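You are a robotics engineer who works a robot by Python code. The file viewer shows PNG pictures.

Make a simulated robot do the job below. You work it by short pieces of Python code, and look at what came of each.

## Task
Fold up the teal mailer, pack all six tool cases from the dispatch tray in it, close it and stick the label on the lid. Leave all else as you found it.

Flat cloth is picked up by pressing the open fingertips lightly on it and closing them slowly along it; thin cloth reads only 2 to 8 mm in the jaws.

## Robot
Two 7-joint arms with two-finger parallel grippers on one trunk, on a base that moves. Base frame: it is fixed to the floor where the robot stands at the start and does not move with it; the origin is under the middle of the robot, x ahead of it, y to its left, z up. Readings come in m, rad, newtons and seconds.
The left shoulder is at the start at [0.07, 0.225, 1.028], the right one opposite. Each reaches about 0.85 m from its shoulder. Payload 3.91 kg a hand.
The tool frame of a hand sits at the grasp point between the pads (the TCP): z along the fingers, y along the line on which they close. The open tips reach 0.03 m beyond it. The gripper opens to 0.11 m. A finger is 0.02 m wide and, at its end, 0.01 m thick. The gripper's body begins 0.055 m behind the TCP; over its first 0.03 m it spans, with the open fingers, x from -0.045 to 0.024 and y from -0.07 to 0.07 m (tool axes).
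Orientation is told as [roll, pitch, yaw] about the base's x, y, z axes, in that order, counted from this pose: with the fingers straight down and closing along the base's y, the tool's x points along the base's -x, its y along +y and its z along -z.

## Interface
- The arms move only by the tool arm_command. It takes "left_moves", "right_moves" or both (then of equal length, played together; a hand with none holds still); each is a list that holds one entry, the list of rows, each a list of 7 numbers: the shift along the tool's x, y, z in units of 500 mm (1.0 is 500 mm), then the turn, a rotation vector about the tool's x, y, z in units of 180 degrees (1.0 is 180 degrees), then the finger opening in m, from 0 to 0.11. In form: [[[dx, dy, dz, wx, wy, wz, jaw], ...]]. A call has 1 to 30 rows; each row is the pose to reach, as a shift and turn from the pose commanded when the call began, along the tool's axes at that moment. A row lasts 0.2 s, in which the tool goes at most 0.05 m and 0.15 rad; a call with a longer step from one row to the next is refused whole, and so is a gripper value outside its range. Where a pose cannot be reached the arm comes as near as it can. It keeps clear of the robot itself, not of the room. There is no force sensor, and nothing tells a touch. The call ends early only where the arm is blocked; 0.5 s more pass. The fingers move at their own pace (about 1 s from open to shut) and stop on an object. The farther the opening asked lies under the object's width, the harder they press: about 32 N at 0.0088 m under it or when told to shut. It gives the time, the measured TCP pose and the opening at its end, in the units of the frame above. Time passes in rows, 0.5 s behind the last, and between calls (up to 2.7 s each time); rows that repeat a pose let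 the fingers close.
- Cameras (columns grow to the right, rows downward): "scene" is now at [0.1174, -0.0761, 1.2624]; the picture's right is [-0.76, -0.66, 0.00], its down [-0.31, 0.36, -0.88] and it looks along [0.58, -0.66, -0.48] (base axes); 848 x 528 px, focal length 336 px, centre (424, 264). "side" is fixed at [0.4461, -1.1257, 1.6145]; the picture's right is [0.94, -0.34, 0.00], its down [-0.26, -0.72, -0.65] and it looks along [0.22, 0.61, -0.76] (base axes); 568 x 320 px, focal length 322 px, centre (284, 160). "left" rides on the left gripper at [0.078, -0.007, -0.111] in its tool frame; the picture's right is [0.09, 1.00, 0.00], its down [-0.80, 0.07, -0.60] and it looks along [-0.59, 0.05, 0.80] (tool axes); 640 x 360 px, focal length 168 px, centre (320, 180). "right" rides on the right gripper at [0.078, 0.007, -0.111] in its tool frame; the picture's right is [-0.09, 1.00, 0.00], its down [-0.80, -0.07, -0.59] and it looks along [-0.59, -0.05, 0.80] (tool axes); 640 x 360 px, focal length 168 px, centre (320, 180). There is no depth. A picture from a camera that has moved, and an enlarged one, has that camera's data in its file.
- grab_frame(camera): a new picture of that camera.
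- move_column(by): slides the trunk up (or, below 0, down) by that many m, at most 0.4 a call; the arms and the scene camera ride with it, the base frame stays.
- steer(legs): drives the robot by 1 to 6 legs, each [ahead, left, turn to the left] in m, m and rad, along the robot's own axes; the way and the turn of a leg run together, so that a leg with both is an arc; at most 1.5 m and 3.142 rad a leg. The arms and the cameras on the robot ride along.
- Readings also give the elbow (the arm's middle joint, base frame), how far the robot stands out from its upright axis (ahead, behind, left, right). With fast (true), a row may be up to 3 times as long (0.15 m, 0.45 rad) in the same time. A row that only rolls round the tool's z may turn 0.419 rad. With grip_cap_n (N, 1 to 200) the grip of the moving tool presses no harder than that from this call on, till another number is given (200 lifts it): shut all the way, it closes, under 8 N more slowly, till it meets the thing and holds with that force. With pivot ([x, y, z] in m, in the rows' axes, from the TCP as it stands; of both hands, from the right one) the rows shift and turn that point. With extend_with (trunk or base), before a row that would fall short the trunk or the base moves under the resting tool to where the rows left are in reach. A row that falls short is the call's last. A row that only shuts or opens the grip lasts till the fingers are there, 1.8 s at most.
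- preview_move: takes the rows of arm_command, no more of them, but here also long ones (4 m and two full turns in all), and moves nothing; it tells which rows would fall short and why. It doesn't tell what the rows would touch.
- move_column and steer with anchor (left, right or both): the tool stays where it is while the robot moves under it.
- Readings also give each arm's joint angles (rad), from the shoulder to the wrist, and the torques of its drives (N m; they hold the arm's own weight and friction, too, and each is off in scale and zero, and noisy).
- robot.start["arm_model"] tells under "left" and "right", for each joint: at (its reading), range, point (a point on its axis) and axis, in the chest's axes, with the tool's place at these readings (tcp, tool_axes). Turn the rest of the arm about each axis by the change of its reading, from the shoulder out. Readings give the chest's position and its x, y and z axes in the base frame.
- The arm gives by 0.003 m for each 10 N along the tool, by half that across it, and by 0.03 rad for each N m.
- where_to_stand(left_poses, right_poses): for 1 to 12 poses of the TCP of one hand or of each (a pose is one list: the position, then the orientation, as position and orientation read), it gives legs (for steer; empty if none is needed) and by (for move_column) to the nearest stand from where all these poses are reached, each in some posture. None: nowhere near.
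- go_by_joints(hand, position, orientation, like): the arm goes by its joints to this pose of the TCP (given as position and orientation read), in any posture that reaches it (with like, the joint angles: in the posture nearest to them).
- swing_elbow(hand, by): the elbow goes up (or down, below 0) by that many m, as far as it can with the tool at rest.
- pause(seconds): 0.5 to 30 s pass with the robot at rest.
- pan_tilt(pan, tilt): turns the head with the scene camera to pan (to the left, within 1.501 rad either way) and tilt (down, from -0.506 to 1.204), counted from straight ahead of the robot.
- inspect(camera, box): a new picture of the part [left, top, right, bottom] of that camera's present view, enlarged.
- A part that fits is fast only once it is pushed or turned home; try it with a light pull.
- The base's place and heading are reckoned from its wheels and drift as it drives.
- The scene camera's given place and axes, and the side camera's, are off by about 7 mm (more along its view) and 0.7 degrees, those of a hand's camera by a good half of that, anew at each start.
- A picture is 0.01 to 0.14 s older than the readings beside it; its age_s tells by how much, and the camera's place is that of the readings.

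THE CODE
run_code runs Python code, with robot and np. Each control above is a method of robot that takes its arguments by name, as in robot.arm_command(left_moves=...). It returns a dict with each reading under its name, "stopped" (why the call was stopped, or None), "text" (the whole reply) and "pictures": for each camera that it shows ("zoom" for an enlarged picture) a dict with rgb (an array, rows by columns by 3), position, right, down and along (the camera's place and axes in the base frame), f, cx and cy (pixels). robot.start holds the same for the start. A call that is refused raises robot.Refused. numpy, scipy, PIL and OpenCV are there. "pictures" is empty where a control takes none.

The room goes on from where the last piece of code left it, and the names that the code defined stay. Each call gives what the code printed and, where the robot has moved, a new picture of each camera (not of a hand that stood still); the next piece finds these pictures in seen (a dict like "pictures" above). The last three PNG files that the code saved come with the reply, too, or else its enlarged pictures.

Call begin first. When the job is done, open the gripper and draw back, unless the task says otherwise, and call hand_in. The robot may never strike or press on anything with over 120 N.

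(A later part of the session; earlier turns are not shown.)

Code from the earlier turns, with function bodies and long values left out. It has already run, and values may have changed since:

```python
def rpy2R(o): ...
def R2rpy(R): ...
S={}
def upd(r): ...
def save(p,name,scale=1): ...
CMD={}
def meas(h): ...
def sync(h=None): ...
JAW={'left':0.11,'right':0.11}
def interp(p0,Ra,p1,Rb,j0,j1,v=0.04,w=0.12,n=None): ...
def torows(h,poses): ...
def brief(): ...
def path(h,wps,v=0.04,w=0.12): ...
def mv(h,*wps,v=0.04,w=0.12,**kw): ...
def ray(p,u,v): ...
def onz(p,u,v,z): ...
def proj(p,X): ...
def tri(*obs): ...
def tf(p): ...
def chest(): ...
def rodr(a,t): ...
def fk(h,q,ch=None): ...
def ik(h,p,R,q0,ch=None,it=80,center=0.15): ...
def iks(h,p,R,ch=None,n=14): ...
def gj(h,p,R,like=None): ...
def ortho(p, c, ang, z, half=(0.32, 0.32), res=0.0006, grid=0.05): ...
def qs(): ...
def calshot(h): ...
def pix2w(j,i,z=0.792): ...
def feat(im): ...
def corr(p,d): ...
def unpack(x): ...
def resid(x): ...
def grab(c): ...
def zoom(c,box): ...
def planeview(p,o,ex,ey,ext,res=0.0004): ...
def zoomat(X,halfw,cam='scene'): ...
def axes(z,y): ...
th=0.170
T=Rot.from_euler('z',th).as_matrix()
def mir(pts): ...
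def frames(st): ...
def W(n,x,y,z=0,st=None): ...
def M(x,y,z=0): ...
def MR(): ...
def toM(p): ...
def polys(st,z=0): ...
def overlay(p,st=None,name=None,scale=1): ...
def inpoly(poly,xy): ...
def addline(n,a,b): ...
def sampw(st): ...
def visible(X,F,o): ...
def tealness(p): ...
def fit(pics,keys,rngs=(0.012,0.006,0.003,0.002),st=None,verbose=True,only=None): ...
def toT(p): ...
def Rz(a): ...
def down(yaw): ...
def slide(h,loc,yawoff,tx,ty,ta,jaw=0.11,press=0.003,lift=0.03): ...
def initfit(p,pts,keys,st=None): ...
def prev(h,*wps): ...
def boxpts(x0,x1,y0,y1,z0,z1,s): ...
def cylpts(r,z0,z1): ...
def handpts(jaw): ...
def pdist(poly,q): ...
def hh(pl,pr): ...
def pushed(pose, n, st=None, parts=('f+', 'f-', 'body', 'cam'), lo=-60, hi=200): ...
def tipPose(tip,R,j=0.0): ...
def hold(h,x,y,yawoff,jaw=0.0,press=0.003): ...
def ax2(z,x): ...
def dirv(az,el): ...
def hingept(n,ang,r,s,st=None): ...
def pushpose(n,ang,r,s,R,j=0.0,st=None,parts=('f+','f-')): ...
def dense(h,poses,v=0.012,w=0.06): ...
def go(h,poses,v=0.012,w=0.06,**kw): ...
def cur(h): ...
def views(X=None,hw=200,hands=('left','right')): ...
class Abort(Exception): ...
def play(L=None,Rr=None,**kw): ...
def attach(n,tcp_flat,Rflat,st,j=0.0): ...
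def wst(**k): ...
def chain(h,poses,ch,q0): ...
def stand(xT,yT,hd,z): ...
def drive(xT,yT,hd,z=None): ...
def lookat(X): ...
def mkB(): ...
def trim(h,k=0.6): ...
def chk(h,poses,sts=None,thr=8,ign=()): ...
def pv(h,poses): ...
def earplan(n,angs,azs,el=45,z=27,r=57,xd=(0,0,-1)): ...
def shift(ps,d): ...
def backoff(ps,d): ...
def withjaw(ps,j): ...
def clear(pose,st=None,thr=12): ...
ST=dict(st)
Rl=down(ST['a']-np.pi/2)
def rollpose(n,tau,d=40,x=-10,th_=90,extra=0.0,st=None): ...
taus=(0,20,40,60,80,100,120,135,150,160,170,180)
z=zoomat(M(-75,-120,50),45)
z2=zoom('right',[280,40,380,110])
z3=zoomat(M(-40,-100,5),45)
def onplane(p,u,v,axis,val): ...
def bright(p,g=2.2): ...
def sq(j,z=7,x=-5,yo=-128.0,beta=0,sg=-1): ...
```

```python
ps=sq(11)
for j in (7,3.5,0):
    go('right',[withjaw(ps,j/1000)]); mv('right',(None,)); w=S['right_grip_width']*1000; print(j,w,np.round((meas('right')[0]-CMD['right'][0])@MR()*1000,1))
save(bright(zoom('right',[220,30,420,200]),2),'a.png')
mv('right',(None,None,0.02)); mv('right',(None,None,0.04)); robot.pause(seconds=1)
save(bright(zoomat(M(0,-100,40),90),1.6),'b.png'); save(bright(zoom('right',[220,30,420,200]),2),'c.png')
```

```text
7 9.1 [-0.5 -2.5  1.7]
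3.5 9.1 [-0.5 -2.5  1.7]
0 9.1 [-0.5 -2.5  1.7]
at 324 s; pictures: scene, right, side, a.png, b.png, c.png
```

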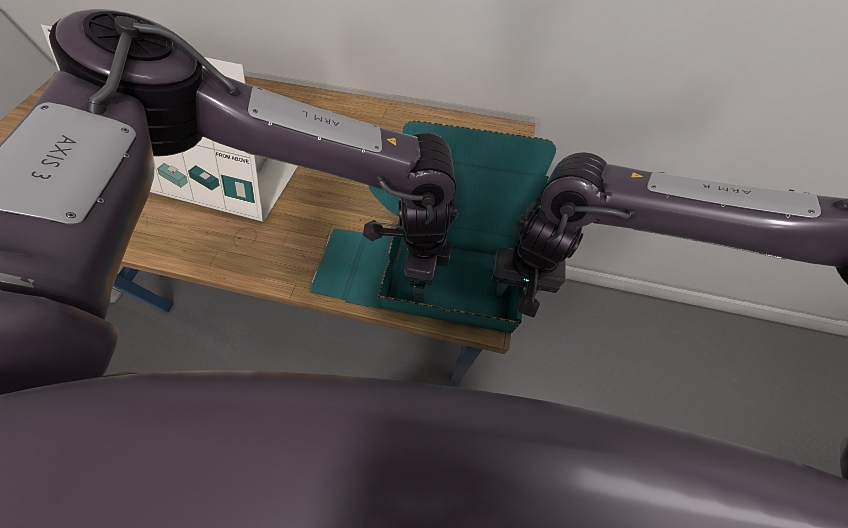

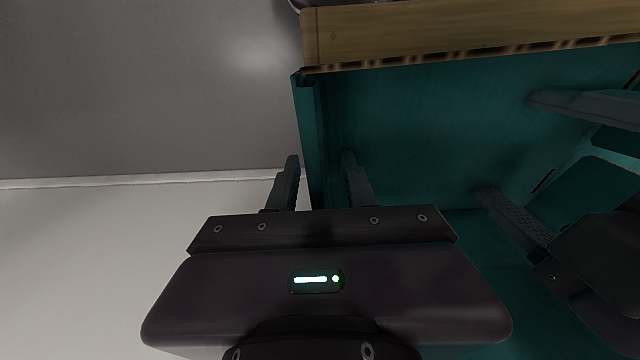

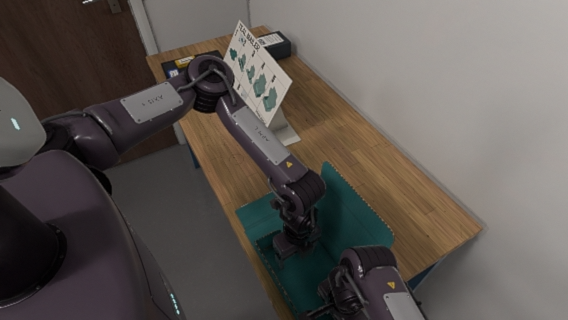

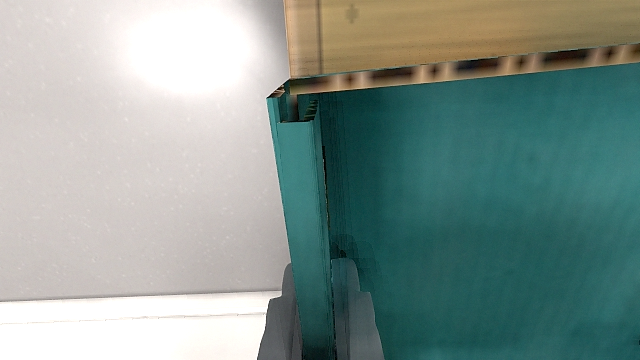

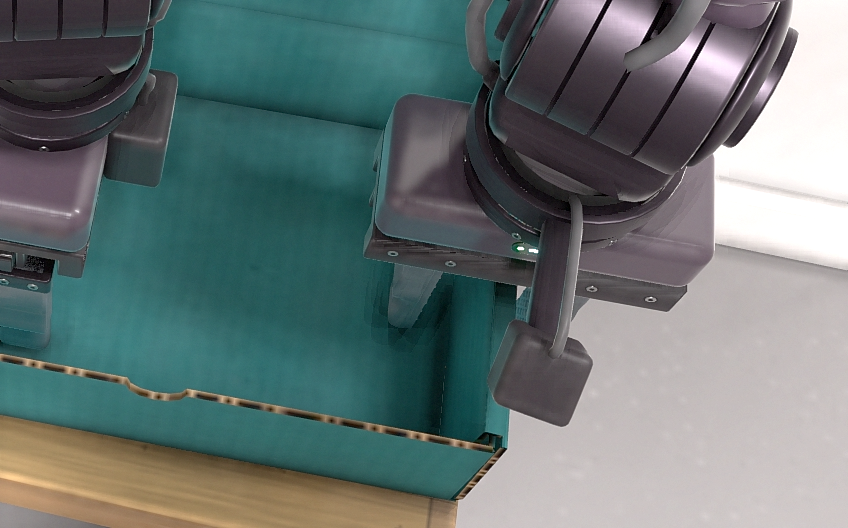

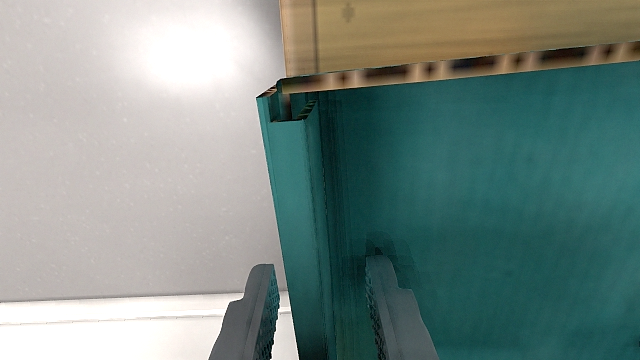

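```python
ST.update(R=89.,Rs=91.,Ri=90.,BR=90.,FR=90.)
mv('left',(CMD['left'][0]+[0,0,0.02],),v=0.01)
go('left',[(M(0,55,135),Rl,0.0),(M(-150,200,150),Rl,0.0)],v=0.035)
V=views(M(0,0,60),220); ST=fit(V,['x','y','a','B','F','FL','BL'])
gp=tipPose(M(-5,-124,14),MR()@ax2([0,0,-1],[-1,0,0]),0.03)
def carry(ps,st0,st1,dz=0):
    (Ra,ta),(Rb,tb)=frames(st0)['base'],frames(st1)['base']; return (Rb@Ra.T@(ps[0]-ta)+tb+[0,0,dz],Rb@Ra.T@ps[1],ps[2])
def lerpst(a,b,f): return {k:a[k]+(b[k]-a[k])*f for k in a}
g=T@np.array([0.46,-0.90,0]); stg=wst(x=g[0],y=g[1],a=th+np.radians(35))
way=[withjaw(carry(gp,ST,lerpst(ST,stg,f)),0) for f in np.linspace(0.2,1,5)]
print([clear(cur('left'),lerpst(ST,stg,f),25) for f in (0,0.5,1)])
assert pv('right',[gp]+way)
go('right',[gp],v=0.01); mv('right',(None,None,0.0)); print(S['right_grip_width'])
go('right',way,v=0.01,w=0.04); brief(); ST=stg
V=views(M(0,30,60),240); ST=fit(V,['x','y','a','B','F','FL','BL']); overlay(V[0],ST,'a.png')
```

```text
{'x': 0.6153, 'y': -0.8529, 'a': 0.2099, 'B': 86.1, 'F': 89.8, 'FL': 90.2, 'BL': 83.7} n 1372 inl 0.7
[{}, {}, {}]
PREV every row is in reach
0.0092
left [ 0.427 -0.685  0.95 ] [-0.004 -0.001 -1.361] jaw 0.0001 err [ 0.1  1.2 -2.3]
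right [ 0.689 -0.902  0.844] [-0.002  0.001  0.78 ] jaw 0.0092 err [-0.4 -1.3 -1.6]
{'x': 0.6061, 'y': -0.812, 'a': 0.7759, 'B': 86.1, 'F': 90.2, 'FL': 91.9, 'BL': 84.5} n 1392 inl 0.69
at 334 s; pictures: scene, right, left, side, a.png
```

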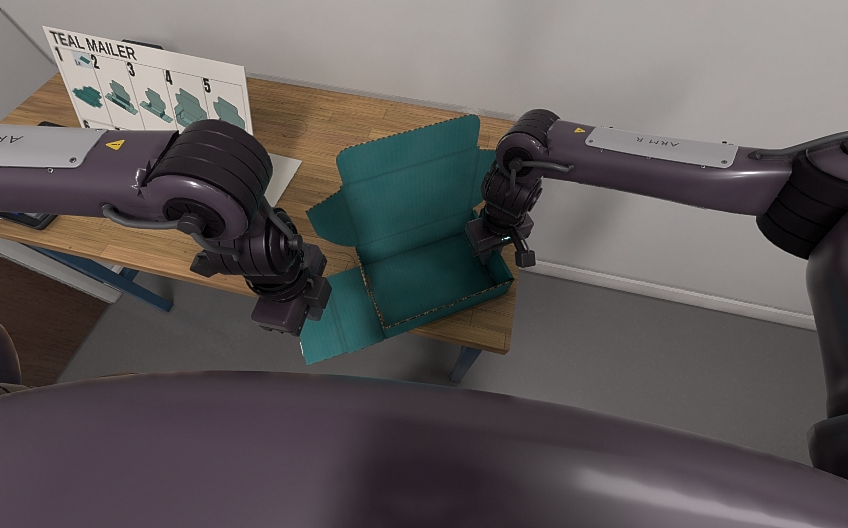

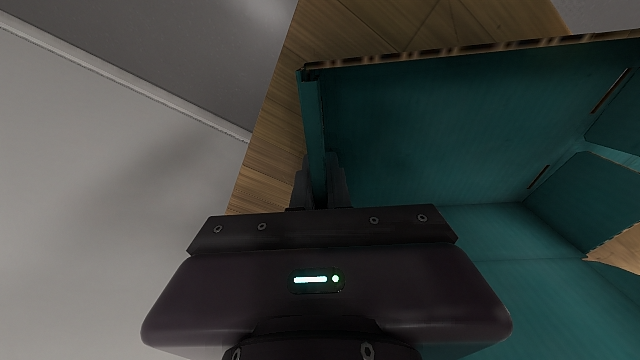

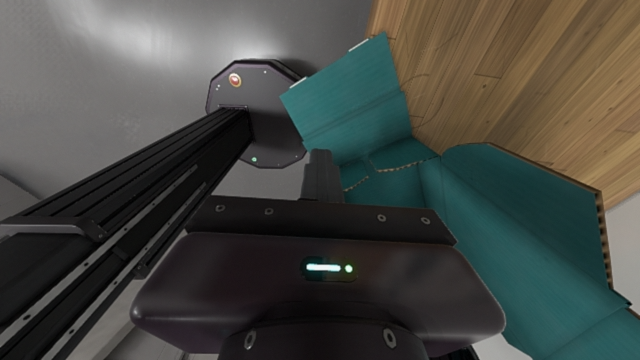

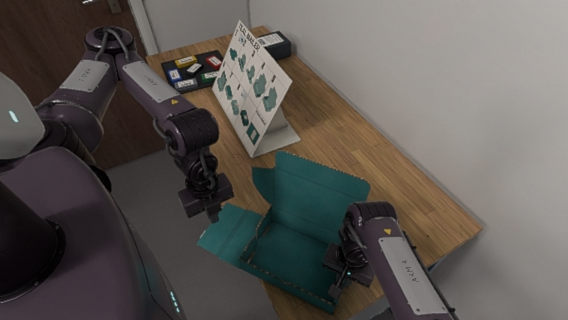

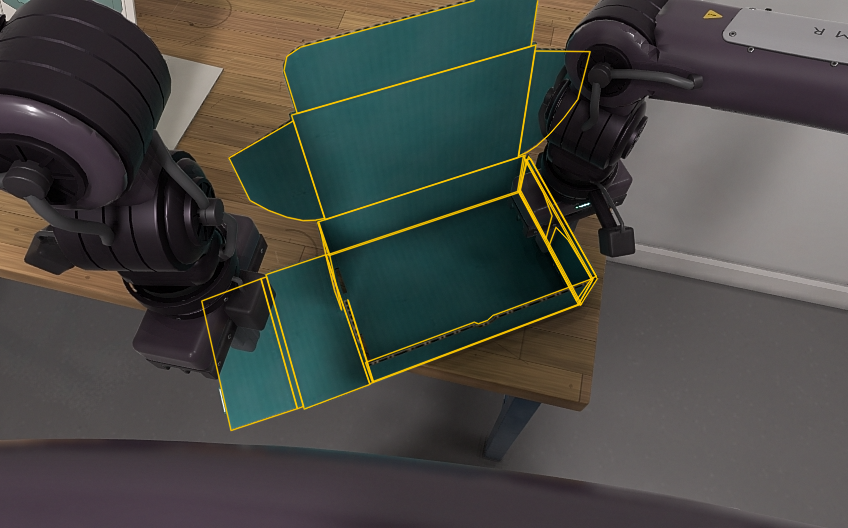

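```python
mv('right',(None,None,0.04)); go('right',[shift(cur('right'),[0,0,100])],v=0.025); go('right',[shift(cur('right'),[-130,0,20])],v=0.035)
go('left',[(CMD['left'][0]+T@np.array([-0.02,0.08,0.02]),CMD['left'][1],0.0)],v=0.035)
# where the hands would ride to
def ride(xT,yT,hd,fs=(0.5,1)):
    x,y,h0=S['robot x, y, heading']; g=T@np.array([xT,yT,0]); c0=np.array([x,y,0])
    for c,dh in [(c0+(g-c0)*f,0) for f in fs]+[(g,(th+hd-h0)*f) for f in fs]:
        print([(toT(c+Rz(dh)@(CMD[h][0]-c0)),clear((c+Rz(dh)@(CMD[h][0]-c0),Rz(dh)@CMD[h][1],JAW[h]),None,30)) for h in('left','right')])
ride(0.06,-1.08,0.45)
```

```text
NOTE: None ['left hand out of reach, approached as far as the arm can: row 1 (row 1: joint 4, 5 at its end (1 is at the shoulder); short by 0.03 m and 0.0 rad)']
left [ 0.426 -0.688  0.95 ] [-0.004 -0.001 -1.361] jaw 0.0001 err [0. 0. 0.]
right [ 0.598 -0.992  0.963] [-0.002  0.003  0.78 ] jaw 0.04 err [ 1.8 -0.2 -2.8]
qL [ 1.59   1.045 -1.763  2.52  -1.459 -0.136  1.396] qR [ 1.883  0.733 -1.993  2.239 -1.269  0.052  2.534]
Traceback (most recent call last):
  File "code58", line 3, in <module>
    go('left',[(CMD['left'][0]+T@np.array([-0.02,0.08,0.02]),CMD['left'][1],0.0)],v=0.035)
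    ~~^^^^^^^^^^^^^^^^^^^^^^^^^^^^^^^^^^^^^^^^^^^^^^^^^^^^^^^^^^^^^^^^^^^^^^^^^^^^^^^^^^^^
  File "code28", line 20, in go
    s=dense(h,poses,v,w); return play(L=s,**kw) if h=='left' else play(Rr=s,**kw)
                                 ~~~~^^^^^^^^^^
  File "code32", line 5, in play
    if not _play(L,Rr,**kw): brief(); qs(); raise Abort()
                                            ^^^^^^^^^^^^^
Abort
at 338 s; pictures: scene, right, side
```

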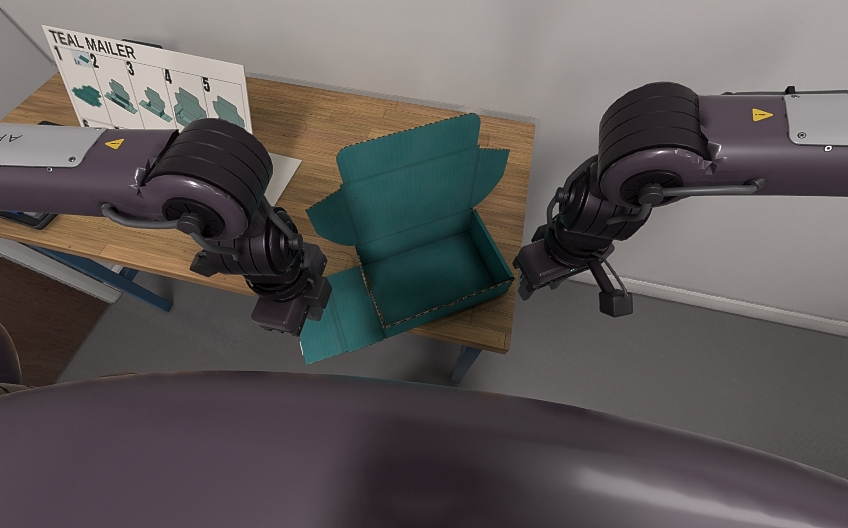

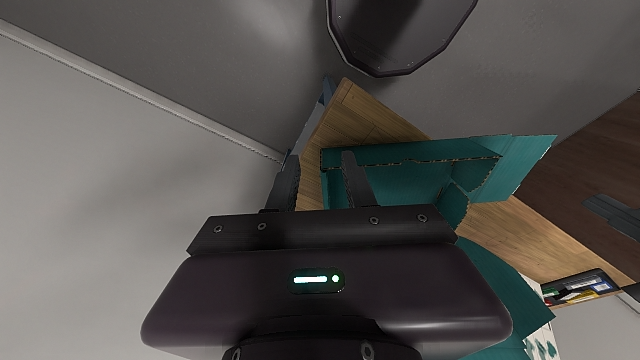

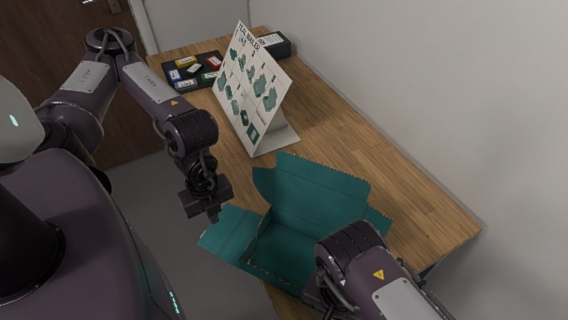

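```python
def ride(xT,yT,hd,fs=(0.33,0.66,1)):
    x,y,h0=S['robot x, y, heading']; g=T@np.array([xT,yT,0]); c0=np.array([x,y,0]); bad=[]
    for c,dh in [(c0+(g-c0)*f,0) for f in fs]+[(g,(th+hd-h0)*f) for f in fs]:
        for h in('left','right'):
            cl=clear((c+Rz(dh)@(CMD[h][0]-c0),Rz(dh)@CMD[h][1],JAW[h]),None,20)
            if cl: bad.append((h,cl))
    print('ride',bad); return not bad
assert ride(0.05,-1.08,0.45)
drive(0.05,-1.08,0.45); lookat(M(0,30,30))
V=views(M(0,30,60),240); ST=fit(V,['x','y','a','B','F','FL','BL']); overlay(V[0],ST,'a.png')
Rs=MR()@ax2([0,-1,0],[-1,0,0]); Rh=down(ST['a']+np.pi/2)
wr=[(M(-30,-60,150),Rh,0.085),(M(0,-55,130),Rh,0.085),(M(0,-55,45),Rh,0.085)]
wl=[tipPose(M(-60,260,110),MR()@ax2(dirv(-90,50),[-1,0,-0.7])),tipPose(M(-120,260,60),MR()@ax2(dirv(-90,15),[-1,0,0])),tipPose(M(-135,225,-25),Rs),tipPose(M(-40,215,-25),Rs)]
a1=(0,10,20,30,45,60,75,84,88); r1=(85,80,72,66,58,54,50,48,46); ss=(-40,-40,-40,-40,-35,-30,-25,-20,-15)
p1=[pushpose('L',a,min(r,70),s,Rs) if r<=70 else tipPose(hingept('L',a-9,r,s),Rs) for a,r,s in zip(a1,r1,ss)]
for a,ps in zip(a1,p1): print(a,toM(ps[0]+0.03*ps[1][:,2]),{k:v for k,v in clear(ps,wst(L=a)).items() if not(k[0]=='f' and k[3]=='L')})
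p2=[rollpose('L',t,th_=88.5) for t in taus]
chk('left',dense('left',wl,0.02,0.1)); chk('right',dense('right',wr,0.02,0.1)); pv('right',wr); pv('left',wl+p1+[p for p,s in p2]); print([hh(wr[-1],p) for p,s in p2])
```

```text
ride []
stand [ 0.052 -1.08   0.   ] 0.44499999999999995 1.2506
{'x': 0.6076, 'y': -0.8142, 'a': 0.7728, 'B': 86.0, 'F': 90.3, 'FL': 87.3, 'BL': 84.0} n 1562 inl 0.7
0 [-40.  209.5 -14.5] {}
10 [-40.  205.5   0.2] {}
20 [-40.  196.2  12.5] {}
30 [-40.  186.9  22.9] {}
45 [-35.  172.   33.5] {}
60 [-30.  157.8  42.1] {}
75 [-25.  142.1  46. ] {}
84 [-20.  132.8  46.2] {'f+:FL': 5.7, 'f-:FL': 5.7}
88 [-15.  128.7  44.7] {'f+:FL': 1.4, 'f+:BL': 11.9, 'f-:FL': 1.4, 'body:table': 6.7}
chk left {}
chk right {}
PREV every row is in reach
PREV every row is in reach
[139, 122, 107, 95, 88, 88, 97, 100, 91, 86, 82, 78]
at 342 s; pictures: scene, right, left, side, a.png
```

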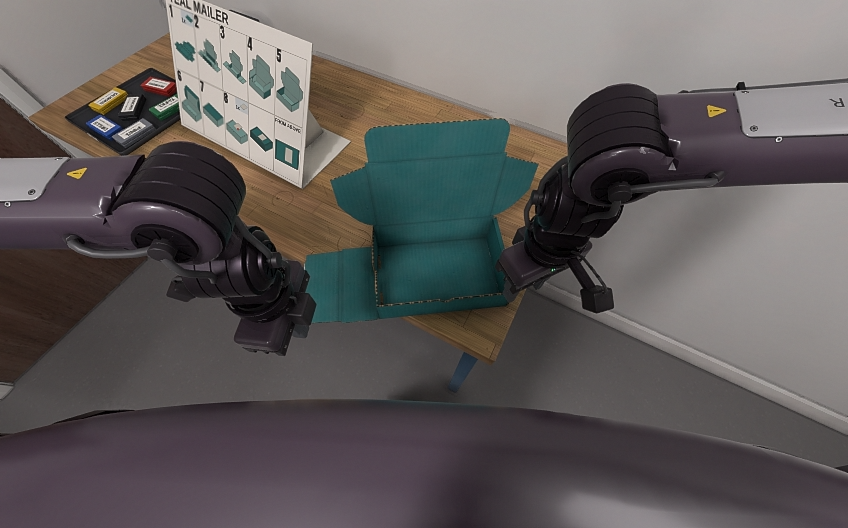

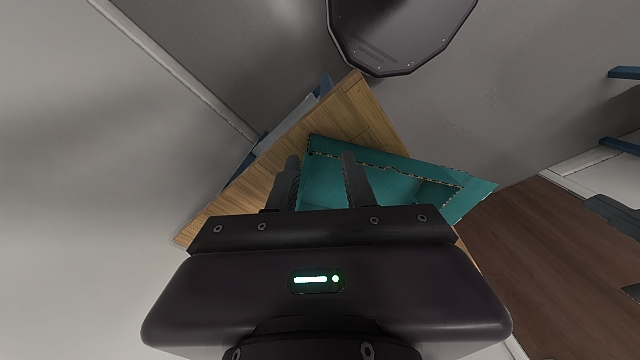

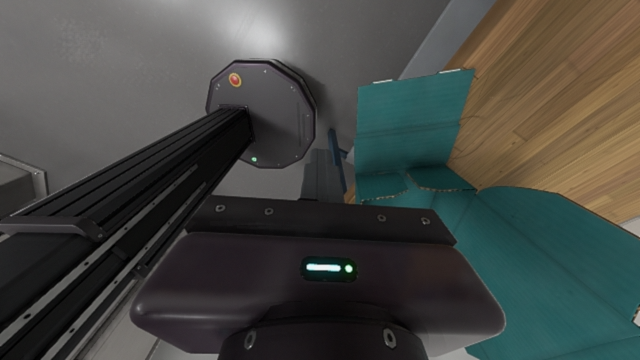

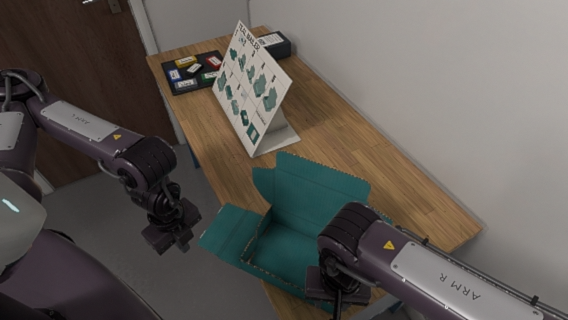

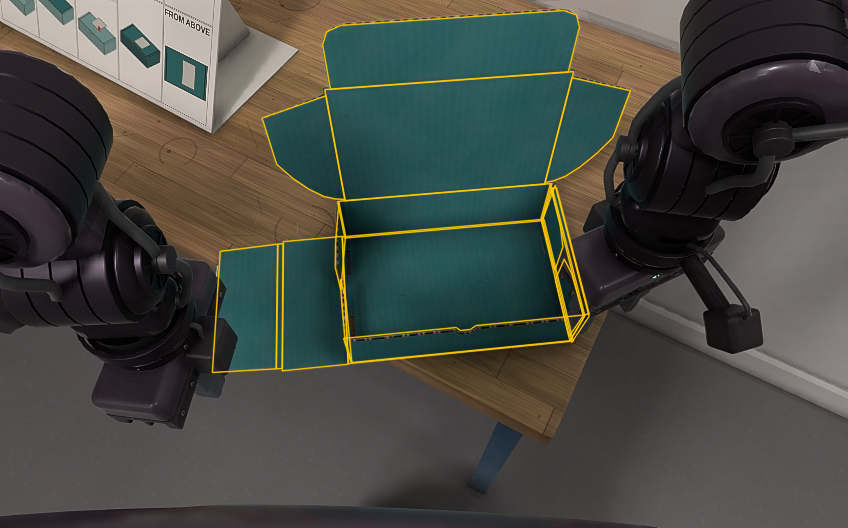

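```python
ss=(-40,-40,-40,-40,-35,-30,-28,-26,-25)
p1=[pushpose('L',a,min(r,70),s,Rs) if r<=70 else tipPose(hingept('L',a-9,r,s),Rs) for a,r,s in zip(a1,r1,ss)]
p1[-1]=pushpose('L',87,48,-25,Rs)
go('right',wr,v=0.03,w=0.12); trim('right'); go('right',[(M(0,-55,26),Rh,0.085)],v=0.008)
go('left',wl[:-1],v=0.03,w=0.12); trim('left'); go('left',wl[-1:],v=0.02); trim('left')
go('left',p1,v=0.01); brief()
V=views(M(0,80,60),200); st=fit(V,['x','y','a','B','F'],st=wst(L=87,BL=89,FL=90)); overlay(V[0],st,'a.png')
```

```text
left [ 0.477 -0.717  0.85 ] [-1.574  0.001  0.771] jaw 0.0001 err [-1.2  0.7  1.2]
right [ 0.646 -0.852  0.833] [0.    0.002 2.339] jaw 0.0849 err [-0.3  1.2  4.5]
{'x': 0.6103, 'y': -0.8143, 'a': 0.7696, 'B': 86.4, 'F': 89.7} n 1216 inl 0.65
at 357 s; pictures: scene, right, left, side, a.png
```

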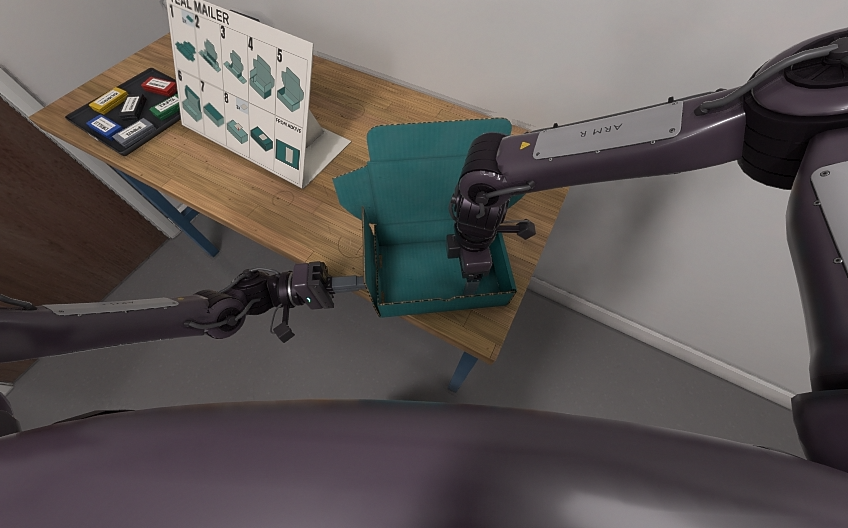

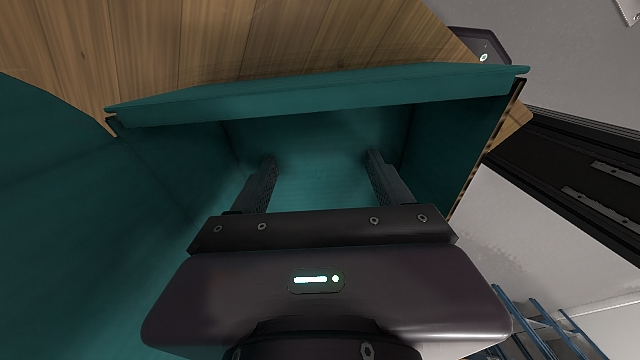

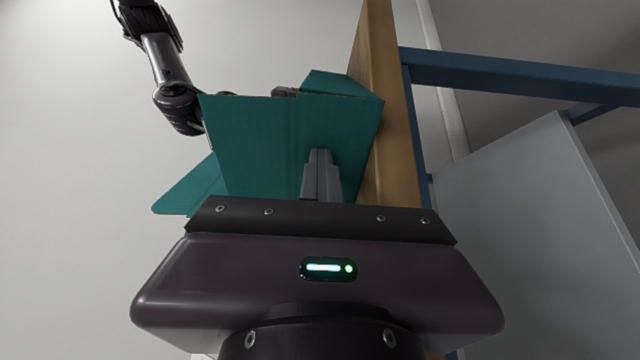

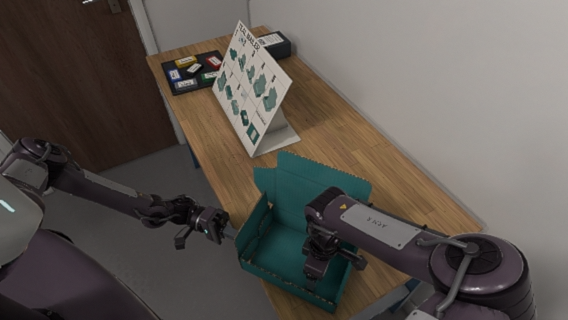

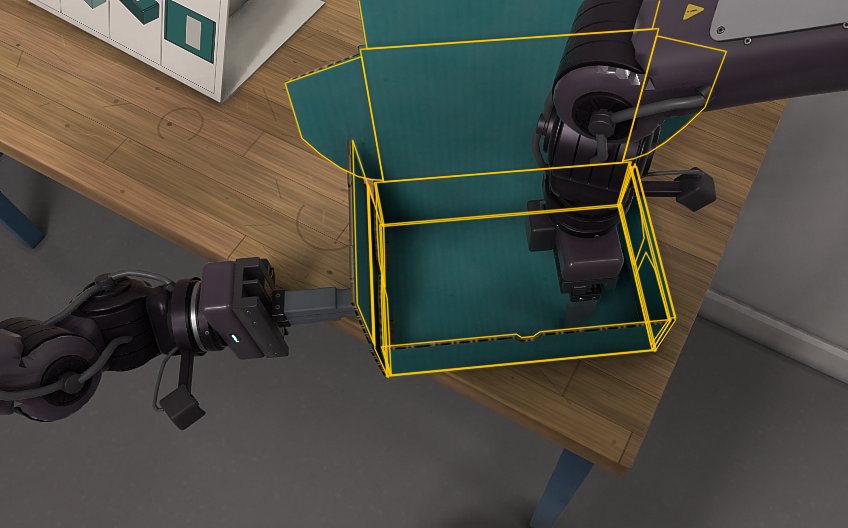

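```python
ST.update(x=(ST['x']+st['x'])/2,y=(ST['y']+st['y'])/2,a=(ST['a']+st['a'])/2,BL=90.,FL=90.)
p2=[rollpose('L',t,th_=88.5) for t in taus]
go('left',[tipPose(M(-25,165,48),Rs),tipPose(M(-20,215,55),Rs)],v=0.02); go('left',[tipPose(M(-10,220,66),Rs,0.07)],v=0.02); trim('left'); robot.pause(seconds=0.5)
go('left',[tipPose(M(-10,129,66),Rs,0.07)],v=0.012)
for ps,s in p2[1:9]:
    go('left',[ps],v=0.012,w=0.07); w=S['left_grip_width']; print(w,round(ps[2],4),np.round((meas('left')[0]-CMD['left'][0])@MR()*1000,1))
    if w-ps[2]>0.004: raise Abort()
V=views(M(0,100,40),110); save(bright(V[0],1.5),'a.png'); save(bright(zoom('left',[200,20,440,220]),1.6),'b.png')
```

```text
0.0858 0.0857 [-1.1 -0.5 -0.1]
0.0827 0.0826 [-0.4  1.7  0.7]
0.0775 0.0771 [-1.7 -1.   2.4]
0.0698 0.0695 [-1.6 -0.9  2.5]
0.0603 0.0599 [-1.2 -1.7  1.8]
0.0487 0.0488 [-1.8 -0.7  1.6]
0.0401 0.0395 [-2.2 -1.1  2.6]
0.0311 0.0297 [-0.6 -2.1  1.8]
at 371 s; pictures: scene, left, side, a.png, b.png
```

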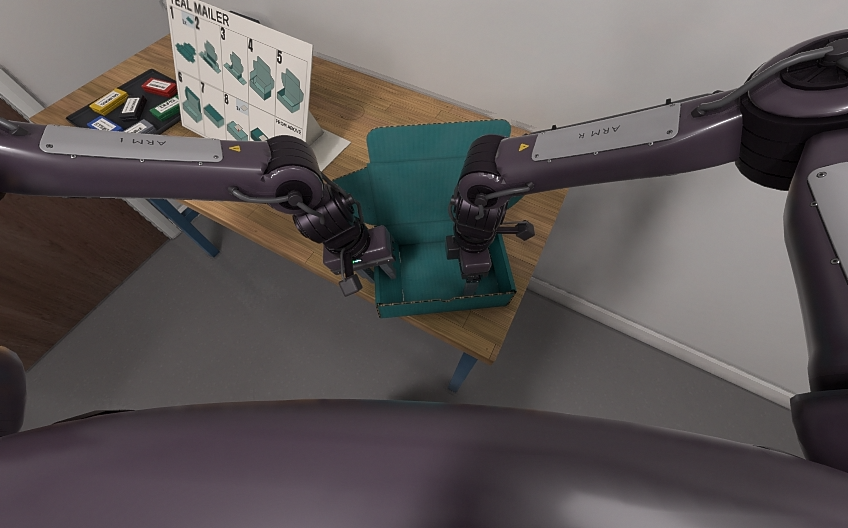

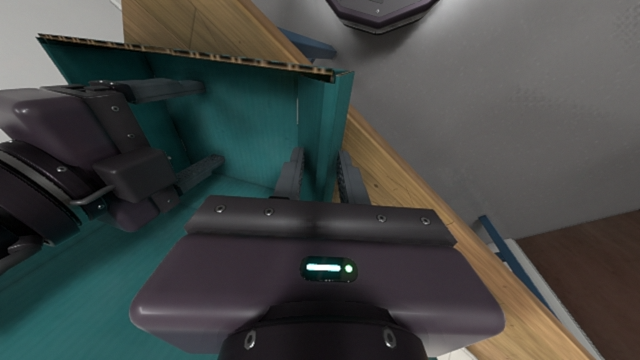

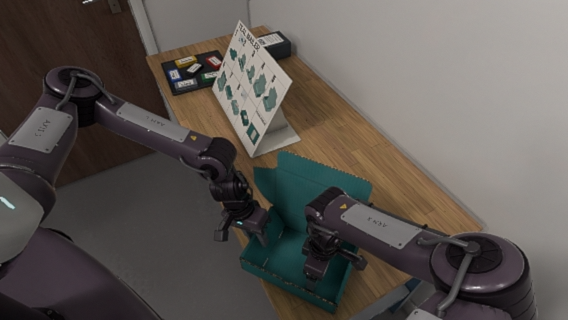

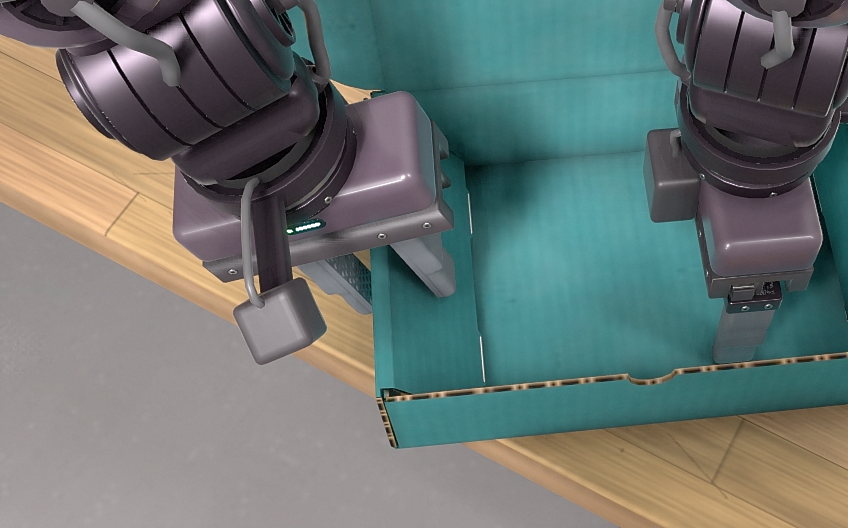

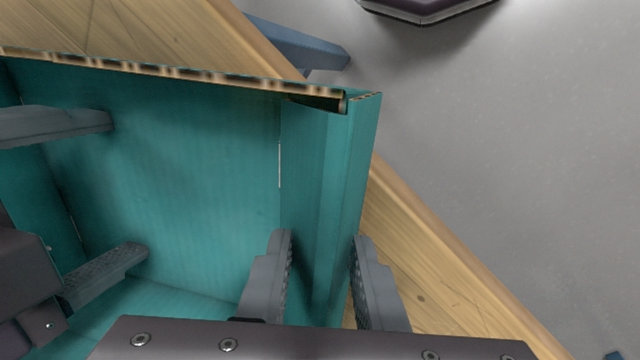

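```python
trim('left',0.7)
def sql(j,**k): return sq(j,yo=128.0,sg=1,**k)
go('left',[sql(38,z=30)],v=0.006,w=0.06); go('left',[sql(36,z=7)],v=0.006); brief()
for j in (31,27,23,19,15,11,7,3):
    go('left',[withjaw(sql(max(j+2,10)),j/1000)]); mv('left',(None,)); w=S['left_grip_width']*1000; print(j,w,np.round((meas('left')[0]-CMD['left'][0])@MR()*1000,1))
    if w-j>5.5 or w<9.6: break
save(bright(zoomat(M(0,100,40),90),1.6),'a.png'); save(bright(zoom('left',[220,30,420,200]),1.6),'b.png')
```

```text
left [ 0.529 -0.739  0.839] [0.002 0.004 0.769] jaw 0.0364 err [ 0.6 -0.2 -0. ]
right [ 0.645 -0.852  0.833] [0.    0.    2.341] jaw 0.0848 err [-0.6  1.2  4.5]
31 31.099999999999998 [ 0. -1.  1.]
27 28.8 [-1.3 -1.3  0.6]
23 26.5 [-0.6 -2.3  0.9]
19 23.7 [-1.1 -1.5  2.5]
15 18.8 [-2.3 -2.   3. ]
11 13.299999999999999 [-1.   0.3  3. ]
7 10.1 [-1.7 -1.4  1.4]
3 8.7 [-1.5 -0.9  2.2]
at 384 s; pictures: scene, left, side, a.png, b.png
```

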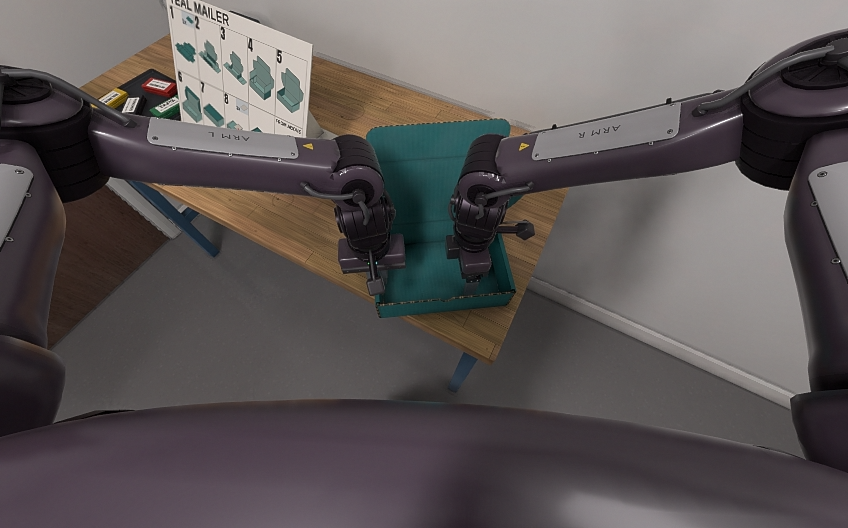

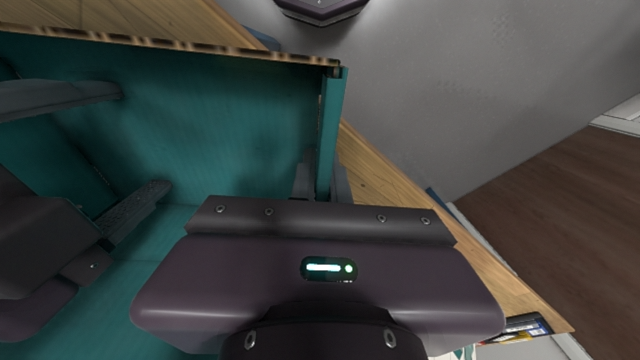

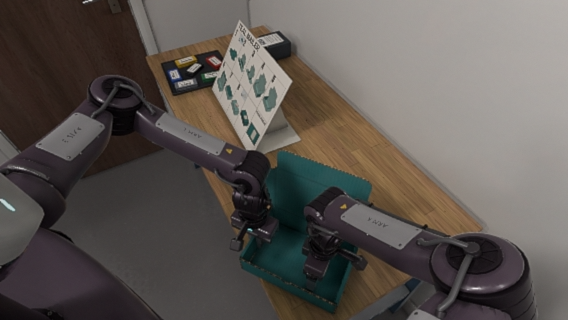

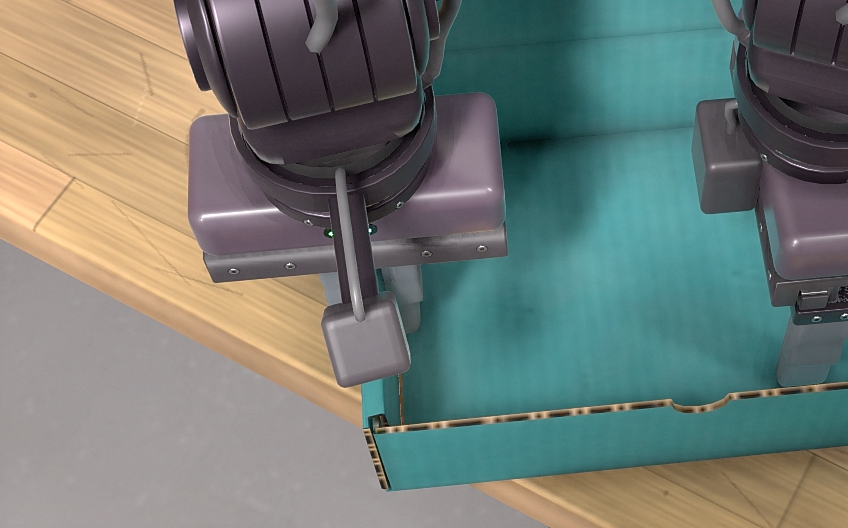

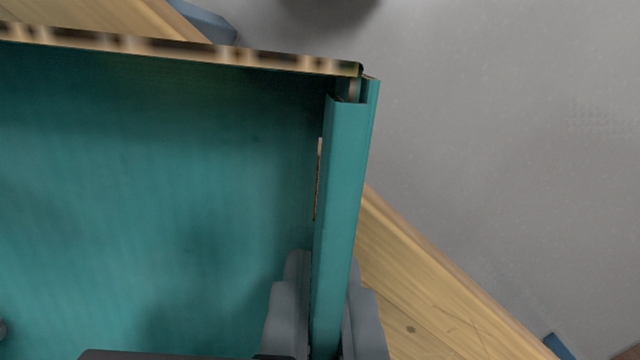

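```python
mv('left',(None,None,0.018)); mv('left',(None,None,0.04)); robot.pause(seconds=1)
save(bright(zoom('left',[220,30,420,200]),1.6),'a.png')
ST.update(L=89.,Ls=91.,Li=90.)
go('left',[shift(cur('left'),[0,0,100])],v=0.025); go('left',[shift(cur('left'),[-20,110,20])],v=0.035)
mv('right',(CMD['right'][0]+[0,0,0.02],),v=0.01); go('right',[(M(0,-55,135),Rh,0.04),(M(-10,-220,150),Rh,0.04)],v=0.035)
V=views(M(0,0,60),170); ST=fit(V,['x','y','a','B','F','L','R','lid']); save(bright(V[0],1.5),'b.png'); overlay(V[0],ST,'c.png')
```

```text
{'x': 0.609, 'y': -0.8128, 'a': 0.7699, 'B': 85.0, 'F': 90.4, 'L': 85.2, 'R': 87.6, 'lid': 1.5} n 1442 inl 0.72
at 393 s; pictures: scene, right, left, side, a.png, b.png, c.png
```

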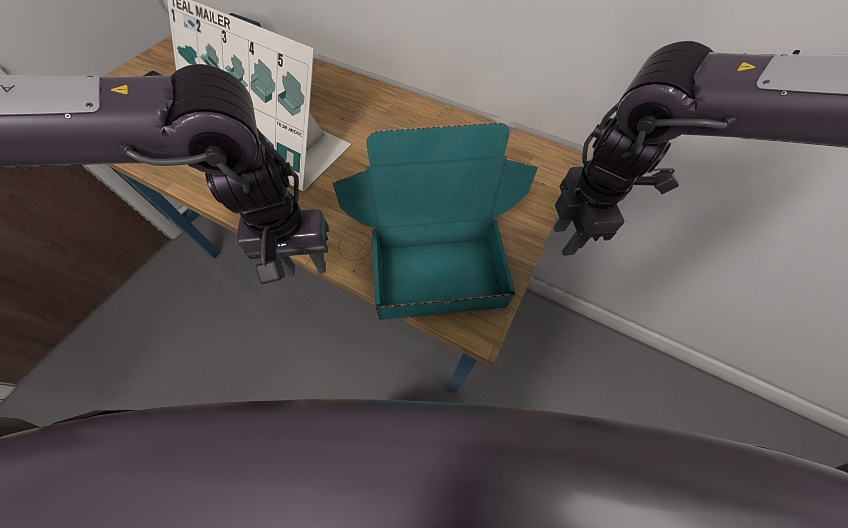

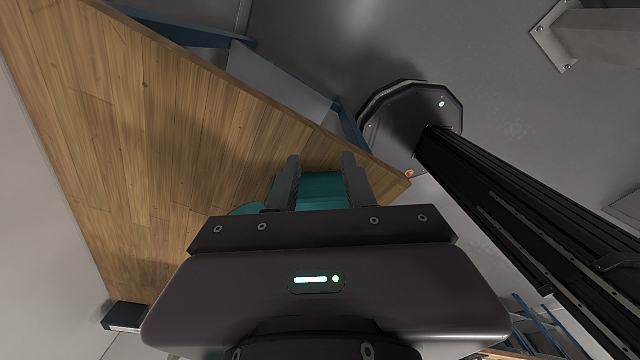

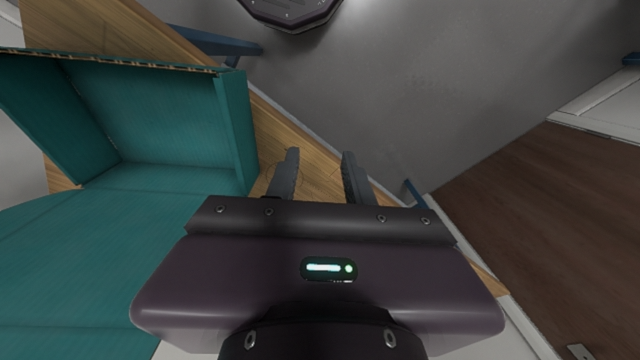

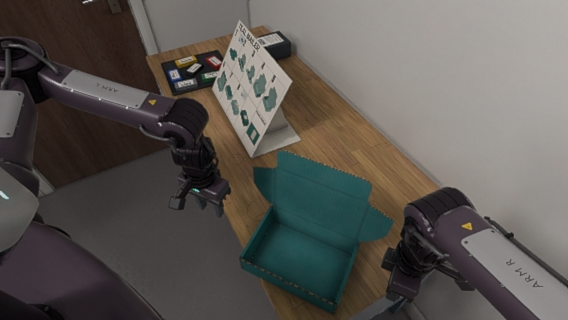

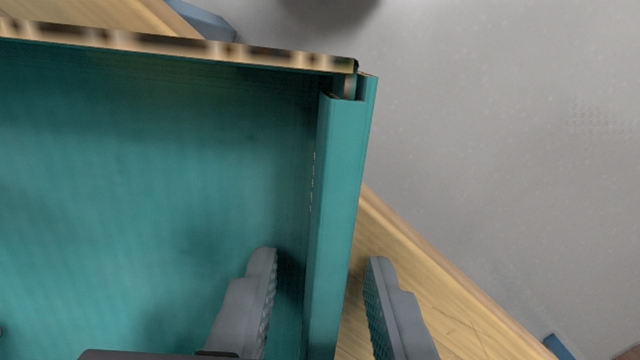

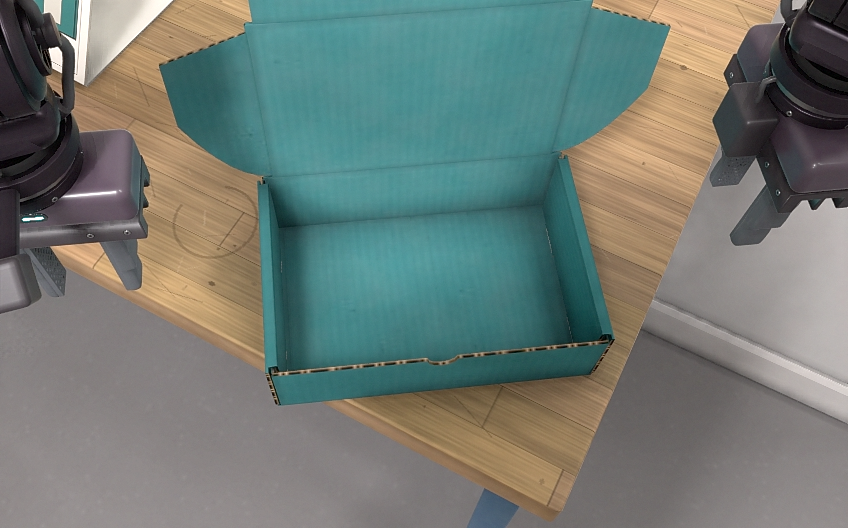

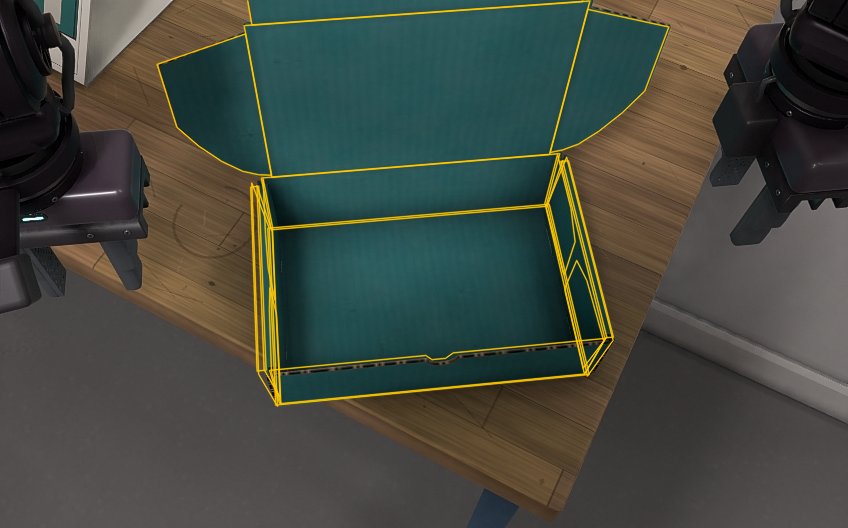

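```python
ST.update(L=90.,R=89.,lid=0.,B=86.)
Rv=MR()@ax2([0,0,-1],[-1,0,0])
gp=tipPose(M(-5,-124,16),Rv,0.035)
g=T@np.array([0.47,-0.89,0]); stg=wst(x=g[0],y=g[1],a=th)
way=[withjaw(carry(gp,ST,lerpst(ST,stg,f)),0) for f in np.linspace(0.2,1,5)]
wr=[shift(gp,[-10,-30,105]),shift(gp,[0,0,90]),gp]
chk('right',dense('right',wr,0.02,0.1)); print([clear(cur('left'),lerpst(ST,stg,f),25) for f in (0,0.5,1)])
if not pv('right',wr+way):
    drive(0.04,-1.0,0.15)
    V=views(M(0,0,60),170); ST=fit(V,['x','y','a'])
```

```text
chk right {}
[{}, {}, {}]
PREV right hand would fall short: row 8 (row 8: joint 5, 7 at its end (1 is at the shoulder); short by 0.011 m and 0.087 rad; another posture of the arm reaches the last pose; with extend_with the robot looks for a place from which the rows are in reach)
stand [ 0.044 -1.001  0.   ] 0.151 1.2591
{'x': 0.6091, 'y': -0.8133, 'a': 0.7752} n 1469 inl 0.69
at 396 s; pictures: scene, right, left, side, 497_zoom.png
```

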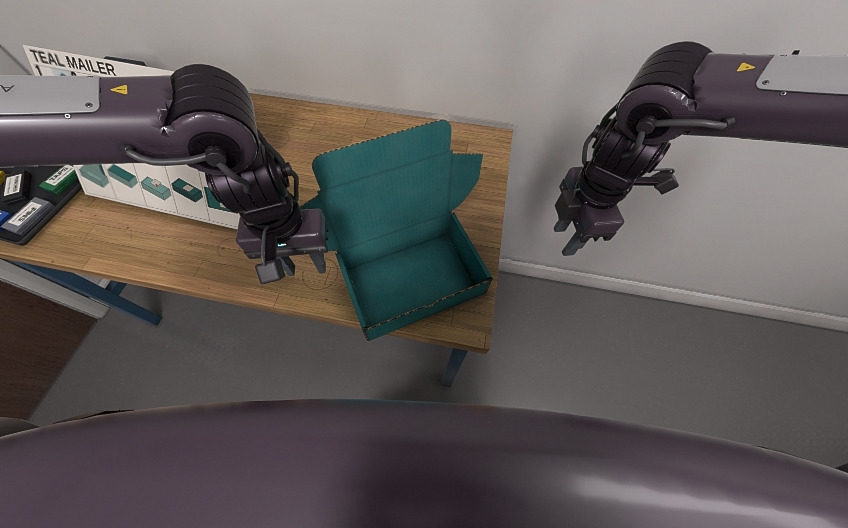

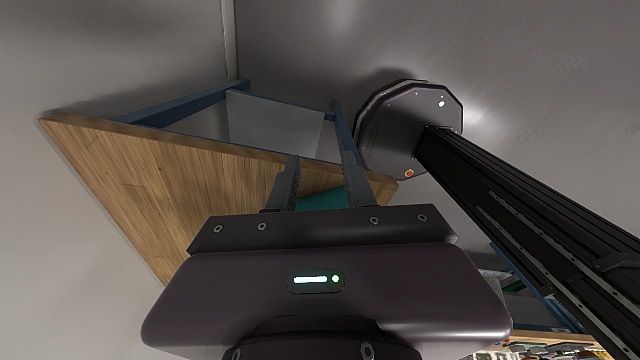

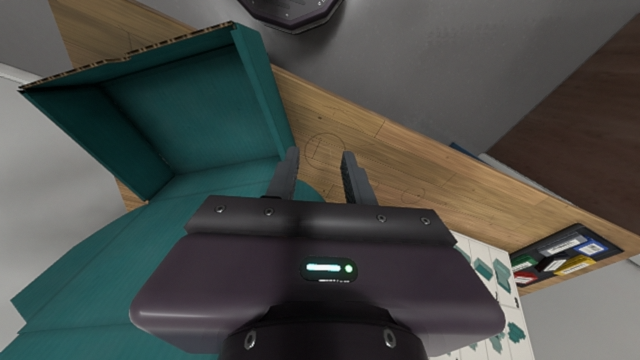

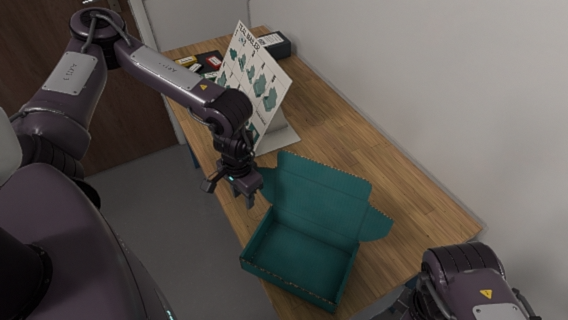

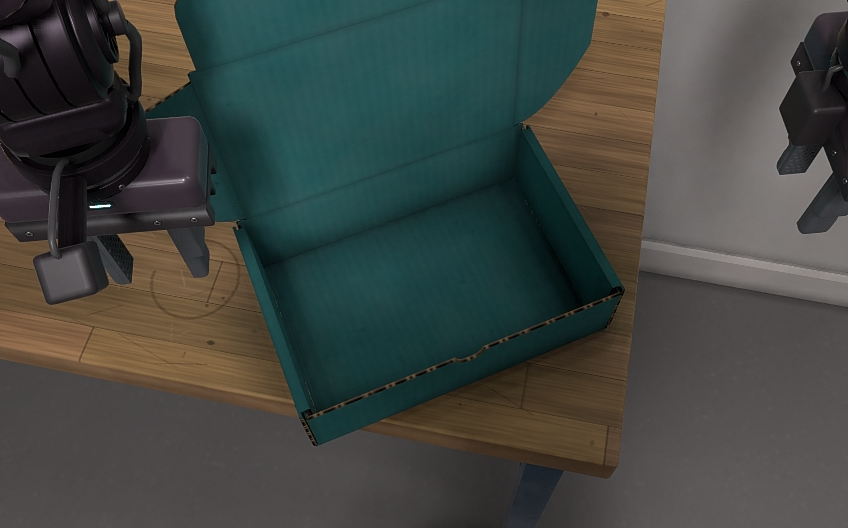

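```python
print(clear(cur('left'),None,40))
go('left',[(T@np.array([0.33,-0.70,0.97]),down(th-0.6),0.04)],v=0.035,w=0.12)
Rv=MR()@ax2([0,0,-1],[-1,0,0]); gp=tipPose(M(-5,-124,16),Rv,0.035)
stg=wst(x=g[0],y=g[1],a=th)
way=[withjaw(carry(gp,ST,lerpst(ST,stg,f)),0) for f in np.linspace(0.2,1,5)]
wr=[shift(gp,[-20,-50,110]),shift(gp,[0,0,90]),gp]
assert not chk('right',dense('right',wr,0.02,0.1)); print([clear(cur('left'),lerpst(ST,stg,f),25) for f in (0,0.5,1)])
assert pv('right',wr+way)
go('right',wr[:2],v=0.03,w=0.12); trim('right'); go('right',[gp],v=0.015); mv('right',(None,None,0.0)); print(S['right_grip_width'])
go('right',way,v=0.01,w=0.04); ST=stg
mv('right',(None,None,0.035)); go('right',[shift(cur('right'),[0,0,100])],v=0.025); go('right',[shift(cur('right'),[-110,-30,20])],v=0.035)
V=views(M(0,0,60),200); ST=fit(V,['x','y','a','B','F']); overlay(V[0],ST,'a.png'); brief()
```

```text
{'body:lid': 39.6, 'body:DL': 17.5}
chk right {}
[{}, {}, {}]
PREV every row is in reach
0.0091
NOTE: None ['right hand out of reach, approached as far as the arm can: row 3 (row 3: joint 5, 7 at its end (1 is at the shoulder); short by 0.01 m and 0.0 rad)']
left [ 0.444 -0.631  0.971] [-0.002  0.    -0.428] jaw 0.0398 err [0.2 2.9 1.2]
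right [ 0.632 -0.921  0.914] [0.005 0.    0.172] jaw 0.0353 err [0. 0. 0.]
qL [ 1.977  1.206 -2.11   2.356 -1.36  -0.012  1.934] qR [ 1.403  0.497 -1.635  1.81  -1.461 -0.18   3.026]
Traceback (most recent call last):
  File "code65", line 12, in <module>
    mv('right',(None,None,0.035)); go('right',[shift(cur('right'),[0,0,100])],v=0.025); go('right',[shift(cur('right'),[-110,-30,20])],v=0.035)
                                   ~~^^^^^^^^^^^^^^^^^^^^^^^^^^^^^^^^^^^^^^^^^^^^^^^^^
  File "code28", line 20, in go
    s=dense(h,poses,v,w); return play(L=s,**kw) if h=='left' else play(Rr=s,**kw)
                                                                  ~~~~^^^^^^^^^^^
  File "code32", line 5, in play
    if not _play(L,Rr,**kw): brief(); qs(); raise Abort()
                                            ^^^^^^^^^^^^^
Abort
at 410 s; pictures: scene, right, left, side
```

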